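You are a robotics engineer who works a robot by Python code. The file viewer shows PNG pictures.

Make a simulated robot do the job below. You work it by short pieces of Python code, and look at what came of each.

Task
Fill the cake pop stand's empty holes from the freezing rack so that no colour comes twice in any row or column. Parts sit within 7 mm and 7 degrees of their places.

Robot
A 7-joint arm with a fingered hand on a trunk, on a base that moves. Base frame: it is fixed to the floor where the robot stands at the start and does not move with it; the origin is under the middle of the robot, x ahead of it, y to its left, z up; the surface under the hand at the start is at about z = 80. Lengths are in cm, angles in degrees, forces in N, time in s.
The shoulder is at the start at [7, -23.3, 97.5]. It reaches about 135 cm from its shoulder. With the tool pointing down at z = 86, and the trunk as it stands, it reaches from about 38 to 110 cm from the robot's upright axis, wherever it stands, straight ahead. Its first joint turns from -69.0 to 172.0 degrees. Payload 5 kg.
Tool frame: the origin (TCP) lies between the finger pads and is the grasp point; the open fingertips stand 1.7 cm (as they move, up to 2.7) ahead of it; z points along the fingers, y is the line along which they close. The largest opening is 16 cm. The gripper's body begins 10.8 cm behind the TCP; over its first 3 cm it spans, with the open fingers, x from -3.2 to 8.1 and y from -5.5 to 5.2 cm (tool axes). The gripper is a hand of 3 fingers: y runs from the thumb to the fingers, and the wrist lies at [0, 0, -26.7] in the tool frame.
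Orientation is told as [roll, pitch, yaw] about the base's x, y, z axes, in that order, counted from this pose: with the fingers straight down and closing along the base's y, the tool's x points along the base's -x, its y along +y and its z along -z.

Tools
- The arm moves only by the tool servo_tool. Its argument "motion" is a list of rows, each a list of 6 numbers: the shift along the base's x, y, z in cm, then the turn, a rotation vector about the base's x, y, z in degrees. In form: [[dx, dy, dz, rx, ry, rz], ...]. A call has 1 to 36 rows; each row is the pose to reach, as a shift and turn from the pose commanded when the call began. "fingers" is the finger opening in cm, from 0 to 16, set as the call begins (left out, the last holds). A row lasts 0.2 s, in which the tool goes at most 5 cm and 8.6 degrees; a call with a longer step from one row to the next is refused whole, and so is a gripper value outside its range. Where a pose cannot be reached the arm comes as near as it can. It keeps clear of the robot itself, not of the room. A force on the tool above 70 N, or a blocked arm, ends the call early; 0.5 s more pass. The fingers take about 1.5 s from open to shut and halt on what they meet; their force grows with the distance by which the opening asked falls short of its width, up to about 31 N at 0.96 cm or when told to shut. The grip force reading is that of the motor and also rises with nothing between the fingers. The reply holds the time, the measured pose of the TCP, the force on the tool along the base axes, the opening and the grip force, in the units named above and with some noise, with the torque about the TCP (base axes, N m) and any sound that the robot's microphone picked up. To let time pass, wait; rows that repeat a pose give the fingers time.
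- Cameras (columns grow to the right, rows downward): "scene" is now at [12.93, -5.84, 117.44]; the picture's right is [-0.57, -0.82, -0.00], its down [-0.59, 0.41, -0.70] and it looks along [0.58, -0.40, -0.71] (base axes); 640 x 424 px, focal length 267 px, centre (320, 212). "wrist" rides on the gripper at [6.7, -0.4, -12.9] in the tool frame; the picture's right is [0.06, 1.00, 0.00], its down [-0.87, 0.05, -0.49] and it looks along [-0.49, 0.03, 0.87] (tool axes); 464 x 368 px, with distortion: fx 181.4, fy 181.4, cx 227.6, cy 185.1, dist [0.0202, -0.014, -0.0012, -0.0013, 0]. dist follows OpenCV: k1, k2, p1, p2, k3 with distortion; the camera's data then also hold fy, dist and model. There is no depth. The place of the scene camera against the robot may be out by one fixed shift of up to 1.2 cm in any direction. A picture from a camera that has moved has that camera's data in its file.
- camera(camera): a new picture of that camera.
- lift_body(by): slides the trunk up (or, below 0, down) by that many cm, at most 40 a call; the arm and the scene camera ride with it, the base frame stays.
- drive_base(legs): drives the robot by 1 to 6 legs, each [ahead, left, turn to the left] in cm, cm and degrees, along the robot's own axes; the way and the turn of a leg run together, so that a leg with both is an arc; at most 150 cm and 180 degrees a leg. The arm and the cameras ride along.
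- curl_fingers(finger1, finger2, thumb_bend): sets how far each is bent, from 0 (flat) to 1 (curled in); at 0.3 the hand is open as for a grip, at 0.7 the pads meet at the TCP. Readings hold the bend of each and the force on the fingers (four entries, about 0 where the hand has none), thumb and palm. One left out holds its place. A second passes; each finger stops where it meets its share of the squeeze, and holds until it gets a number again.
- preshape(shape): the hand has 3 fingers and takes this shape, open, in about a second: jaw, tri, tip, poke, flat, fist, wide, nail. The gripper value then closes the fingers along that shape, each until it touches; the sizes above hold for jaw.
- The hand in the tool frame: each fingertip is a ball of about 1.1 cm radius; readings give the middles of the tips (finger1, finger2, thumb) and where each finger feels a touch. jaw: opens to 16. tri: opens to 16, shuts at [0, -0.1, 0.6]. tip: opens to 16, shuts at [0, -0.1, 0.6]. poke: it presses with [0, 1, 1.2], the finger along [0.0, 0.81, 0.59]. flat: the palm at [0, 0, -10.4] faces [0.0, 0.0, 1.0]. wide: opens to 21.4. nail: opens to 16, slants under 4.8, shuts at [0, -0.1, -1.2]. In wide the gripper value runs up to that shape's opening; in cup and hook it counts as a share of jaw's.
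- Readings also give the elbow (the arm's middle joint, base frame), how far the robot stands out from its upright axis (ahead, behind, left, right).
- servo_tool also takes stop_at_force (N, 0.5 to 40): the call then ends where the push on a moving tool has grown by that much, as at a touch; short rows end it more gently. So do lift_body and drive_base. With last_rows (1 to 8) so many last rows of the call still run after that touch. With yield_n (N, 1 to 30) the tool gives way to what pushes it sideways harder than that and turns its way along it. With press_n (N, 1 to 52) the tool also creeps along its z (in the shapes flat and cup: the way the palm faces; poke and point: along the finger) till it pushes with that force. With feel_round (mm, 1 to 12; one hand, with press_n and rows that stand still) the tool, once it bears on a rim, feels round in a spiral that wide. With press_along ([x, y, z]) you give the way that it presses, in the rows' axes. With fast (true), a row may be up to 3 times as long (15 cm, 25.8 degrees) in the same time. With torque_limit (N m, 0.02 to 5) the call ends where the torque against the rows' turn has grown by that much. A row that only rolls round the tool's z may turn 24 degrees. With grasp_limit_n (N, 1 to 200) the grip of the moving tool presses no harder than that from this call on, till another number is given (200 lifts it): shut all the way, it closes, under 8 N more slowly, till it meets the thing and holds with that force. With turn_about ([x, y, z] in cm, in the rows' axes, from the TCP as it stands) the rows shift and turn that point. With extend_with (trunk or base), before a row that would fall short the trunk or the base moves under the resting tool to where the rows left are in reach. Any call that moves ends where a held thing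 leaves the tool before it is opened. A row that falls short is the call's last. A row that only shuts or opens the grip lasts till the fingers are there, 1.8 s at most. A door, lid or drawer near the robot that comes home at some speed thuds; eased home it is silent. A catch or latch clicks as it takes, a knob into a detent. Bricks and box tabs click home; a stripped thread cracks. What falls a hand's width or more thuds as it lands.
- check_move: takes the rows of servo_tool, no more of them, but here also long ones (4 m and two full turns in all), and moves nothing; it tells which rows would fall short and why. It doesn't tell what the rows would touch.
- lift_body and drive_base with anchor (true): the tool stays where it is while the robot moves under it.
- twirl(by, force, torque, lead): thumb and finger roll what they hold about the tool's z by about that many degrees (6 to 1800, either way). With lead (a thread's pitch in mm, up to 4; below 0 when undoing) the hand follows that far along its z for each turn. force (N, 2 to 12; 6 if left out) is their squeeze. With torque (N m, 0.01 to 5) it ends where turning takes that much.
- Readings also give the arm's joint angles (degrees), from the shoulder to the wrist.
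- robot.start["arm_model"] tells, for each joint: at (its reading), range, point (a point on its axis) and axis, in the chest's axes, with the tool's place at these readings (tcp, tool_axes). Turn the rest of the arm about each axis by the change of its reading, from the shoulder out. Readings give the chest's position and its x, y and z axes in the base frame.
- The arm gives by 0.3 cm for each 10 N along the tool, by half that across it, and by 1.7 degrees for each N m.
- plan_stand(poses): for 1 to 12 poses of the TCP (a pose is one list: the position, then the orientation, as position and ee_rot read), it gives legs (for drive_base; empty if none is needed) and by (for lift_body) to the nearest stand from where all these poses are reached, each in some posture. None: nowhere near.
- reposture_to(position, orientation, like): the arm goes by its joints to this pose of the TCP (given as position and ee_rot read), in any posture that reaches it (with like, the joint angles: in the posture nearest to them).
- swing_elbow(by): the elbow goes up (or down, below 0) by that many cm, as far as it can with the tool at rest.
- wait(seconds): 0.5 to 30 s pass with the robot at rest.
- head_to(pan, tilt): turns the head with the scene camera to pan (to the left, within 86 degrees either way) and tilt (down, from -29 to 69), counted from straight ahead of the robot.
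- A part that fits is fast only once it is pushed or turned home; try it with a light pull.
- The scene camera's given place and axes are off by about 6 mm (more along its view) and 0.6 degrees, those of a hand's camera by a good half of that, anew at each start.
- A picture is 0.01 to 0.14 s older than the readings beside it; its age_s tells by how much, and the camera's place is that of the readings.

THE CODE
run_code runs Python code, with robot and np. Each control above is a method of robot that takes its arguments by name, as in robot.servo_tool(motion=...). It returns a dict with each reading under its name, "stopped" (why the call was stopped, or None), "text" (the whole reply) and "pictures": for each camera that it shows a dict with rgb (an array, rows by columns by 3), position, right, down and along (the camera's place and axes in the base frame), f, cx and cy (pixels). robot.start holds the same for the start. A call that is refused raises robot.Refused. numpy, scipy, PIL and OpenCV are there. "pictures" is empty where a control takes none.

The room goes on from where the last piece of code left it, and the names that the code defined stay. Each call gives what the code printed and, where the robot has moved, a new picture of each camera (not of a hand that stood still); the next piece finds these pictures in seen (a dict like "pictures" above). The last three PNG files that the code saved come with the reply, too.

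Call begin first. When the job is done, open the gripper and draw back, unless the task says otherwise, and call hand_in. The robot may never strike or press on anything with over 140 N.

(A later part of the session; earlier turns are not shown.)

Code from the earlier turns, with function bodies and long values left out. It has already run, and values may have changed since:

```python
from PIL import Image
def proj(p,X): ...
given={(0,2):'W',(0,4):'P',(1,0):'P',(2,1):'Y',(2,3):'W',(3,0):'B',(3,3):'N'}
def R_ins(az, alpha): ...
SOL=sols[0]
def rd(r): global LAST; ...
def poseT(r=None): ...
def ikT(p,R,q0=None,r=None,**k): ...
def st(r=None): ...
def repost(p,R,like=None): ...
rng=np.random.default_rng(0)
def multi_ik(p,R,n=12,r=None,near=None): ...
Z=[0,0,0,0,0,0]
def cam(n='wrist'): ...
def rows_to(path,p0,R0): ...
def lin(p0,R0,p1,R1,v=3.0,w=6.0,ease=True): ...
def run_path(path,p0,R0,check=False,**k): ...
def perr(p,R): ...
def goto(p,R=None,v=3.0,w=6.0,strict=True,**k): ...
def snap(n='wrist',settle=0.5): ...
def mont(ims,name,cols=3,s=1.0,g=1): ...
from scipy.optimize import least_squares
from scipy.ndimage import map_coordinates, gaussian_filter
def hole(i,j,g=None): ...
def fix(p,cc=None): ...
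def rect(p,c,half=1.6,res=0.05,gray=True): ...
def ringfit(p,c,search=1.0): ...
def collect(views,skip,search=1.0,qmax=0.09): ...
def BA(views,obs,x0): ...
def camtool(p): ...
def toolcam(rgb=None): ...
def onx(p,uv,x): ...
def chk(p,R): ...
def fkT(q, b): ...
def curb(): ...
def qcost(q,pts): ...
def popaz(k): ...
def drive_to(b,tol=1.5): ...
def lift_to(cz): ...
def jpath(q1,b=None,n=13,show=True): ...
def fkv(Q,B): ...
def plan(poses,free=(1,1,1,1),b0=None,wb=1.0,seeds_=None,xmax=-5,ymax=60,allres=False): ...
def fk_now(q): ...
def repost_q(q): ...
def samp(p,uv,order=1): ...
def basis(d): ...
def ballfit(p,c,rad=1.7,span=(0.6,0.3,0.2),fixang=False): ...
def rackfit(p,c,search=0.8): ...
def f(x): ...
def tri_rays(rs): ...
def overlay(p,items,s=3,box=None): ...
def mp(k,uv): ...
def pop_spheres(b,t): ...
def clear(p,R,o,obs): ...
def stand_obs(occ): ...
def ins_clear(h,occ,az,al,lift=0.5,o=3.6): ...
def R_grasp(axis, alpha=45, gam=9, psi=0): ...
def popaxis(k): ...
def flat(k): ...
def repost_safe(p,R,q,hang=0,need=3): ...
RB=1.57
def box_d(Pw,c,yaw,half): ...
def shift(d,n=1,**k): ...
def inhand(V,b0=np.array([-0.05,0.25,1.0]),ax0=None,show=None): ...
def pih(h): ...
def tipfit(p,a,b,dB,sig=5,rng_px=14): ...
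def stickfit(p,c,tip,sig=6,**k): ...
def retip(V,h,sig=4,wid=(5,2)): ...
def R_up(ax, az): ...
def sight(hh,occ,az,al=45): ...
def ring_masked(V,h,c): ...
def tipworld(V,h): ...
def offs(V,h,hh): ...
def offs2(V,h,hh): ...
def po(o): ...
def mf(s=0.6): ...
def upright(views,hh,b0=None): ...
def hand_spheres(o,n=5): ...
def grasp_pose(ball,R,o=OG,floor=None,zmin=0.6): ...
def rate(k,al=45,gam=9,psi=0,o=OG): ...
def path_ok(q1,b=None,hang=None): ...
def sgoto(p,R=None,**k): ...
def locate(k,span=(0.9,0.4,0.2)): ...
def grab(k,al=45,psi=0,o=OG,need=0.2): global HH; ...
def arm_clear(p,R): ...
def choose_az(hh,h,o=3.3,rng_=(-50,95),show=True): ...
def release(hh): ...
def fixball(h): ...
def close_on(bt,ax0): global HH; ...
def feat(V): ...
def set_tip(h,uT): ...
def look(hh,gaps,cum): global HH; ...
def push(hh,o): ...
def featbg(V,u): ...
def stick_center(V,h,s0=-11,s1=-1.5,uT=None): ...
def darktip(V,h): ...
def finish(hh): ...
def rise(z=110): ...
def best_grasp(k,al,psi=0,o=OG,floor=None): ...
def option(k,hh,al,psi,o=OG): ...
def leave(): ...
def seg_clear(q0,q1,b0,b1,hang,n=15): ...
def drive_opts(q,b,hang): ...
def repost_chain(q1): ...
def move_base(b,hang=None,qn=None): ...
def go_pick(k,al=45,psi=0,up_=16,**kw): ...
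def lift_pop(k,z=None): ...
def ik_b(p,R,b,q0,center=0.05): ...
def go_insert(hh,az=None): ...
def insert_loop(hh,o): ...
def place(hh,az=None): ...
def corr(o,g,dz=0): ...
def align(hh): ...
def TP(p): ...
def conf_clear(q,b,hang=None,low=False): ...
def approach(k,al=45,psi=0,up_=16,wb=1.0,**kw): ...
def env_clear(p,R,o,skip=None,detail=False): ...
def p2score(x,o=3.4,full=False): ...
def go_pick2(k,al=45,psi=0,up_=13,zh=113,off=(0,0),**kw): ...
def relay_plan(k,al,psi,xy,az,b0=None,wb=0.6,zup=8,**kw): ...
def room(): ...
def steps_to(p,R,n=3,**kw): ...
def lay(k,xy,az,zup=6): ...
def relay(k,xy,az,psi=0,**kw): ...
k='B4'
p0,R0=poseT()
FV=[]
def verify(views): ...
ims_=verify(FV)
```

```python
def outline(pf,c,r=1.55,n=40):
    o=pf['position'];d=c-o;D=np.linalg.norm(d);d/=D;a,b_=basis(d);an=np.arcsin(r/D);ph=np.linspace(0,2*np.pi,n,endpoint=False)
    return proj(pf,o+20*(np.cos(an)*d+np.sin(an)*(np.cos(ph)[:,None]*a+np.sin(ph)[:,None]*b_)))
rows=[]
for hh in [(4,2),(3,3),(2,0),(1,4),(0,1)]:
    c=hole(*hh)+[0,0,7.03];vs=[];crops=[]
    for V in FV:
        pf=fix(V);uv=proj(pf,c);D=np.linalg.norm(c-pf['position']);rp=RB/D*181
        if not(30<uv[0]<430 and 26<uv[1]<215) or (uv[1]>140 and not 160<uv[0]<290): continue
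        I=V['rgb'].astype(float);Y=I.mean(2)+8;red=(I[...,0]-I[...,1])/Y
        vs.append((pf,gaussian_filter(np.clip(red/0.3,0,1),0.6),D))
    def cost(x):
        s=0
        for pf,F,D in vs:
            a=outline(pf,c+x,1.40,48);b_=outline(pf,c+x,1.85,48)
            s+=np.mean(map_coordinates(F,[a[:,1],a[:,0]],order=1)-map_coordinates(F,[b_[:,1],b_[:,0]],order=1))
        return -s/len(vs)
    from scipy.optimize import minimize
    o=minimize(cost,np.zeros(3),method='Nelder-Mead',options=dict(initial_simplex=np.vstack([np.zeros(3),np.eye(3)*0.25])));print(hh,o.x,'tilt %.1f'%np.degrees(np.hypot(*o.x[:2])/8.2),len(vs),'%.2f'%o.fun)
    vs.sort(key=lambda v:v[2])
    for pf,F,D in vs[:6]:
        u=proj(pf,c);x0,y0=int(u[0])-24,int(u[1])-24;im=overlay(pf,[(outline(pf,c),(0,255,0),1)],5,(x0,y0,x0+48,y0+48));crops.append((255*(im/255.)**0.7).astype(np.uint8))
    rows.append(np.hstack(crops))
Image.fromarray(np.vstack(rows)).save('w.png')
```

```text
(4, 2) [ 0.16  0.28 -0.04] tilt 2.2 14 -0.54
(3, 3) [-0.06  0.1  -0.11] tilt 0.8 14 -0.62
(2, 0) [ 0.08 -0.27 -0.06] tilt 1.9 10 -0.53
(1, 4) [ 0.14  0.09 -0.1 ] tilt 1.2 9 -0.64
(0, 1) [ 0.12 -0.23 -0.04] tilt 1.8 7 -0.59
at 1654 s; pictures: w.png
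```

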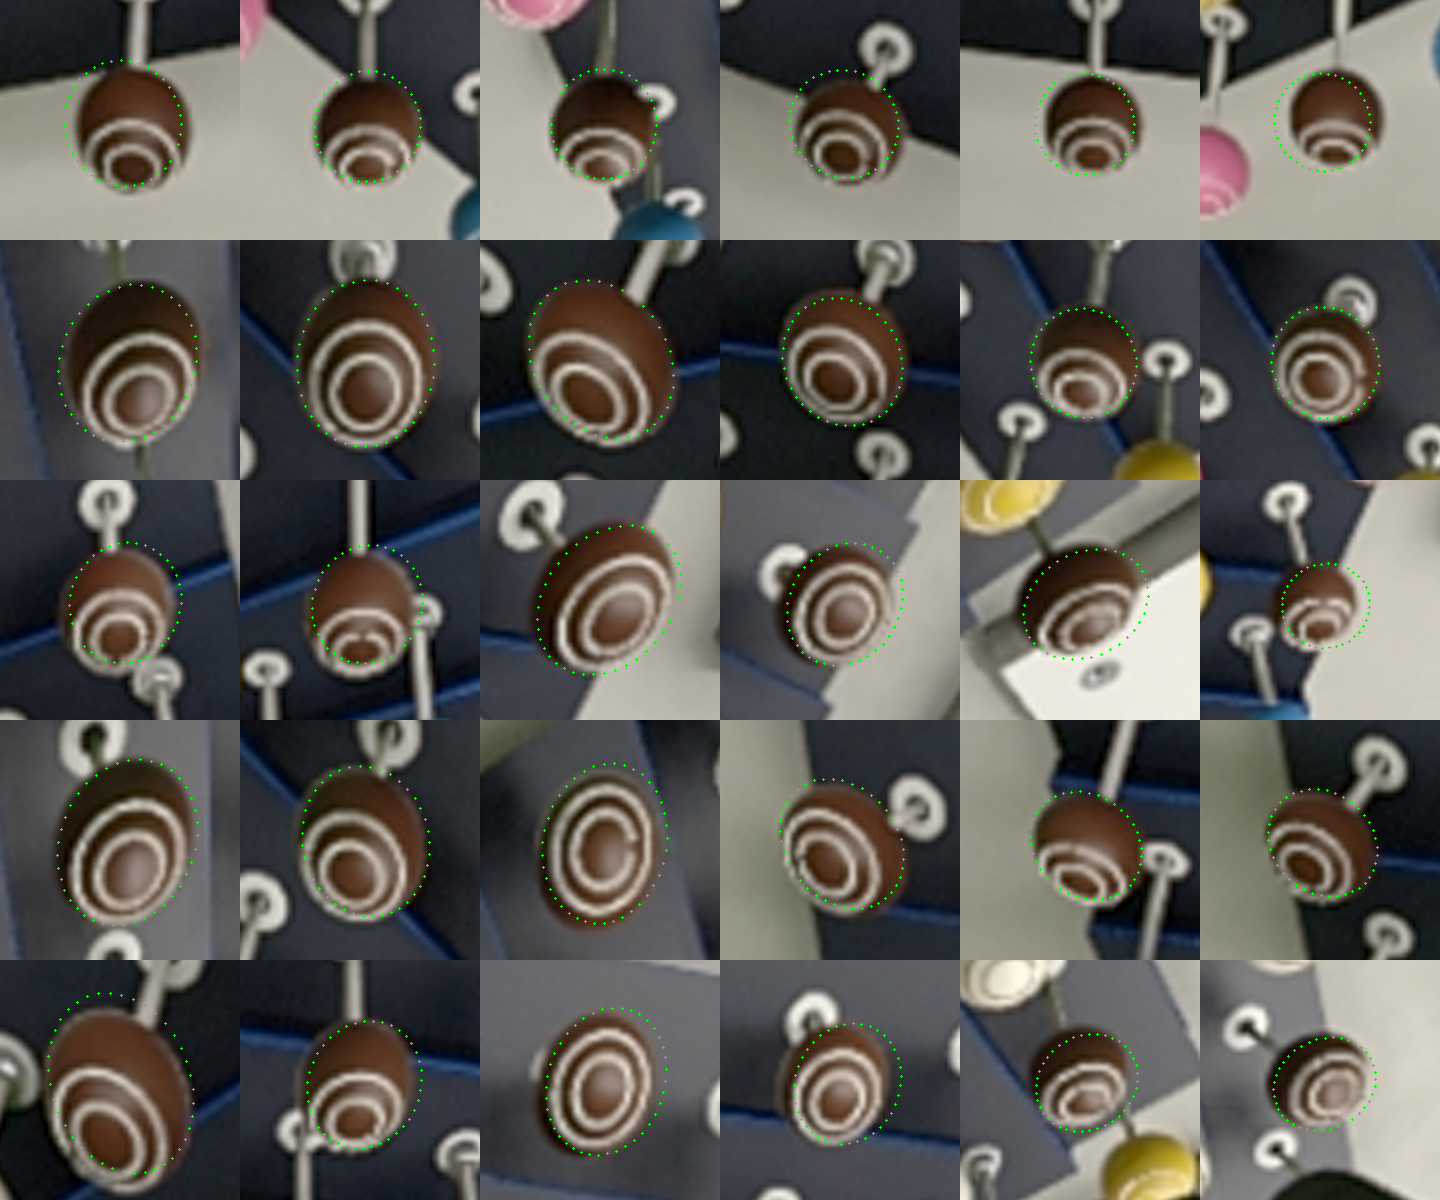

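```python
print(poseT())
leave()
print(poseT())
```

```text
(array([ 57.92, -22.04, 108.91]), array([[-0.67,  0.57,  0.47],
       [ 0.47,  0.82, -0.33],
       [-0.58, -0.  , -0.82]]))
(array([ 57.99,  -5.76, 111.9 ]), array([[-0.74, -0.42,  0.52],
       [-0.35,  0.91,  0.24],
       [-0.57, -0.  , -0.82]]))
at 1658 s; pictures: scene, wrist
```

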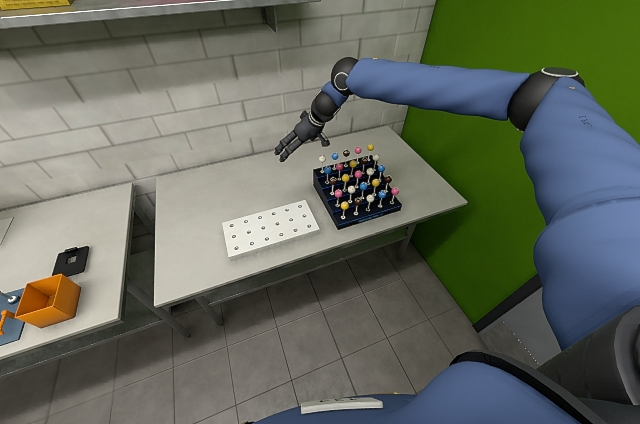

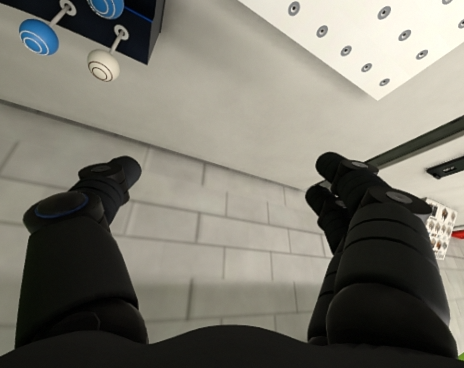

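```python
sgoto([45,3,116], R_ins(25,35))
print(poseT())
r=robot.camera(camera='scene')
from PIL import Image
im=Image.fromarray(r['pictures']['scene']['rgb'])
im.crop((295,125,425,240)).resize((1040,920),Image.LANCZOS).save('final.png')
```

```text
(array([ 45.13,   2.79, 116.13]), array([[-0.74, -0.42,  0.52],
       [-0.34,  0.91,  0.24],
       [-0.58,  0.  , -0.82]]))
at 1660 s; pictures: scene, wrist, final.png
```

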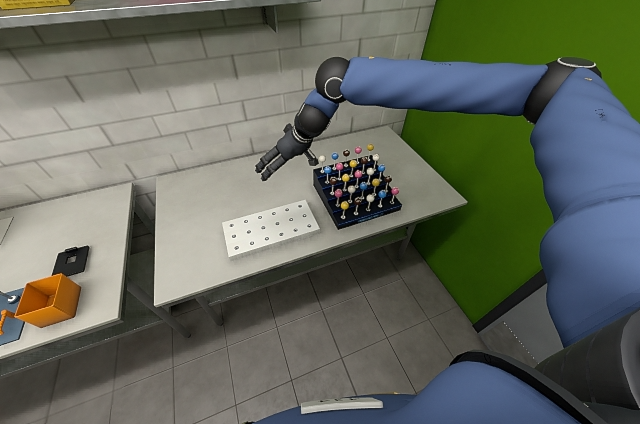

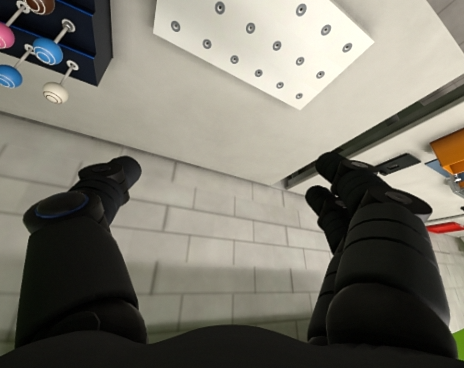

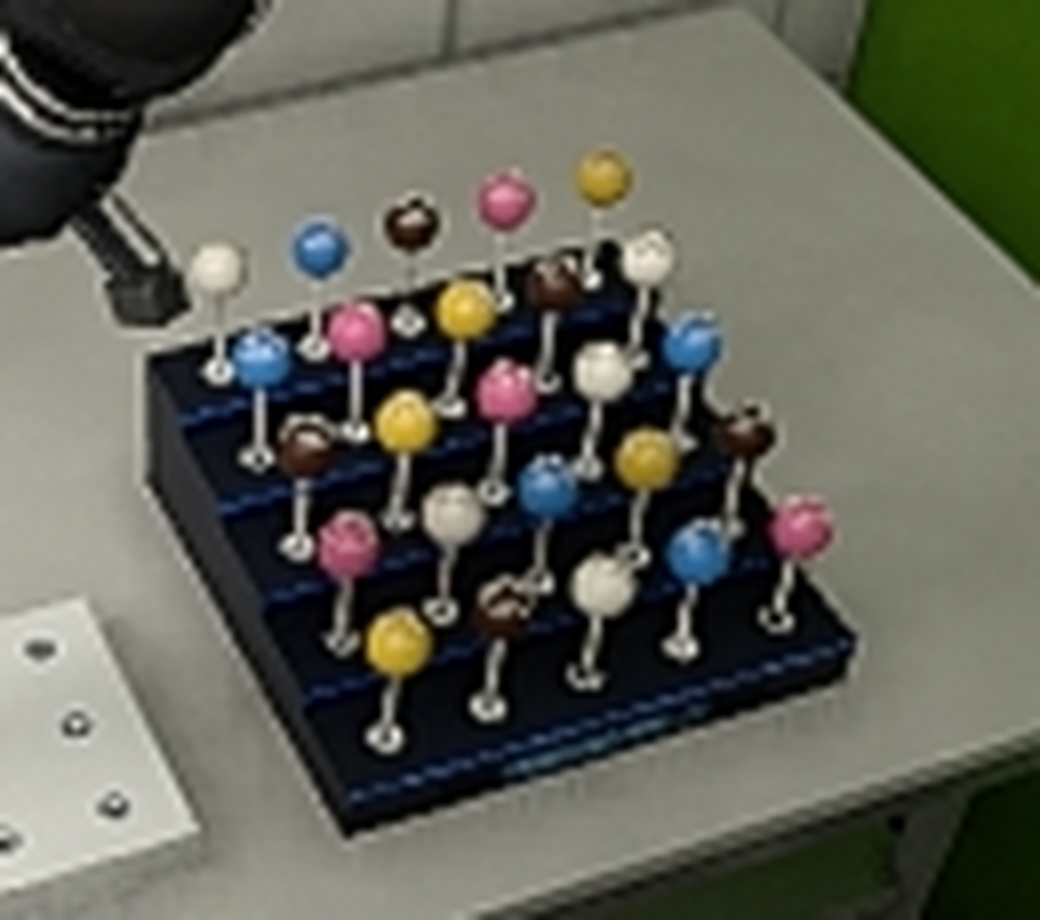

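Request:
hand_in()

```text
Handed in.
```

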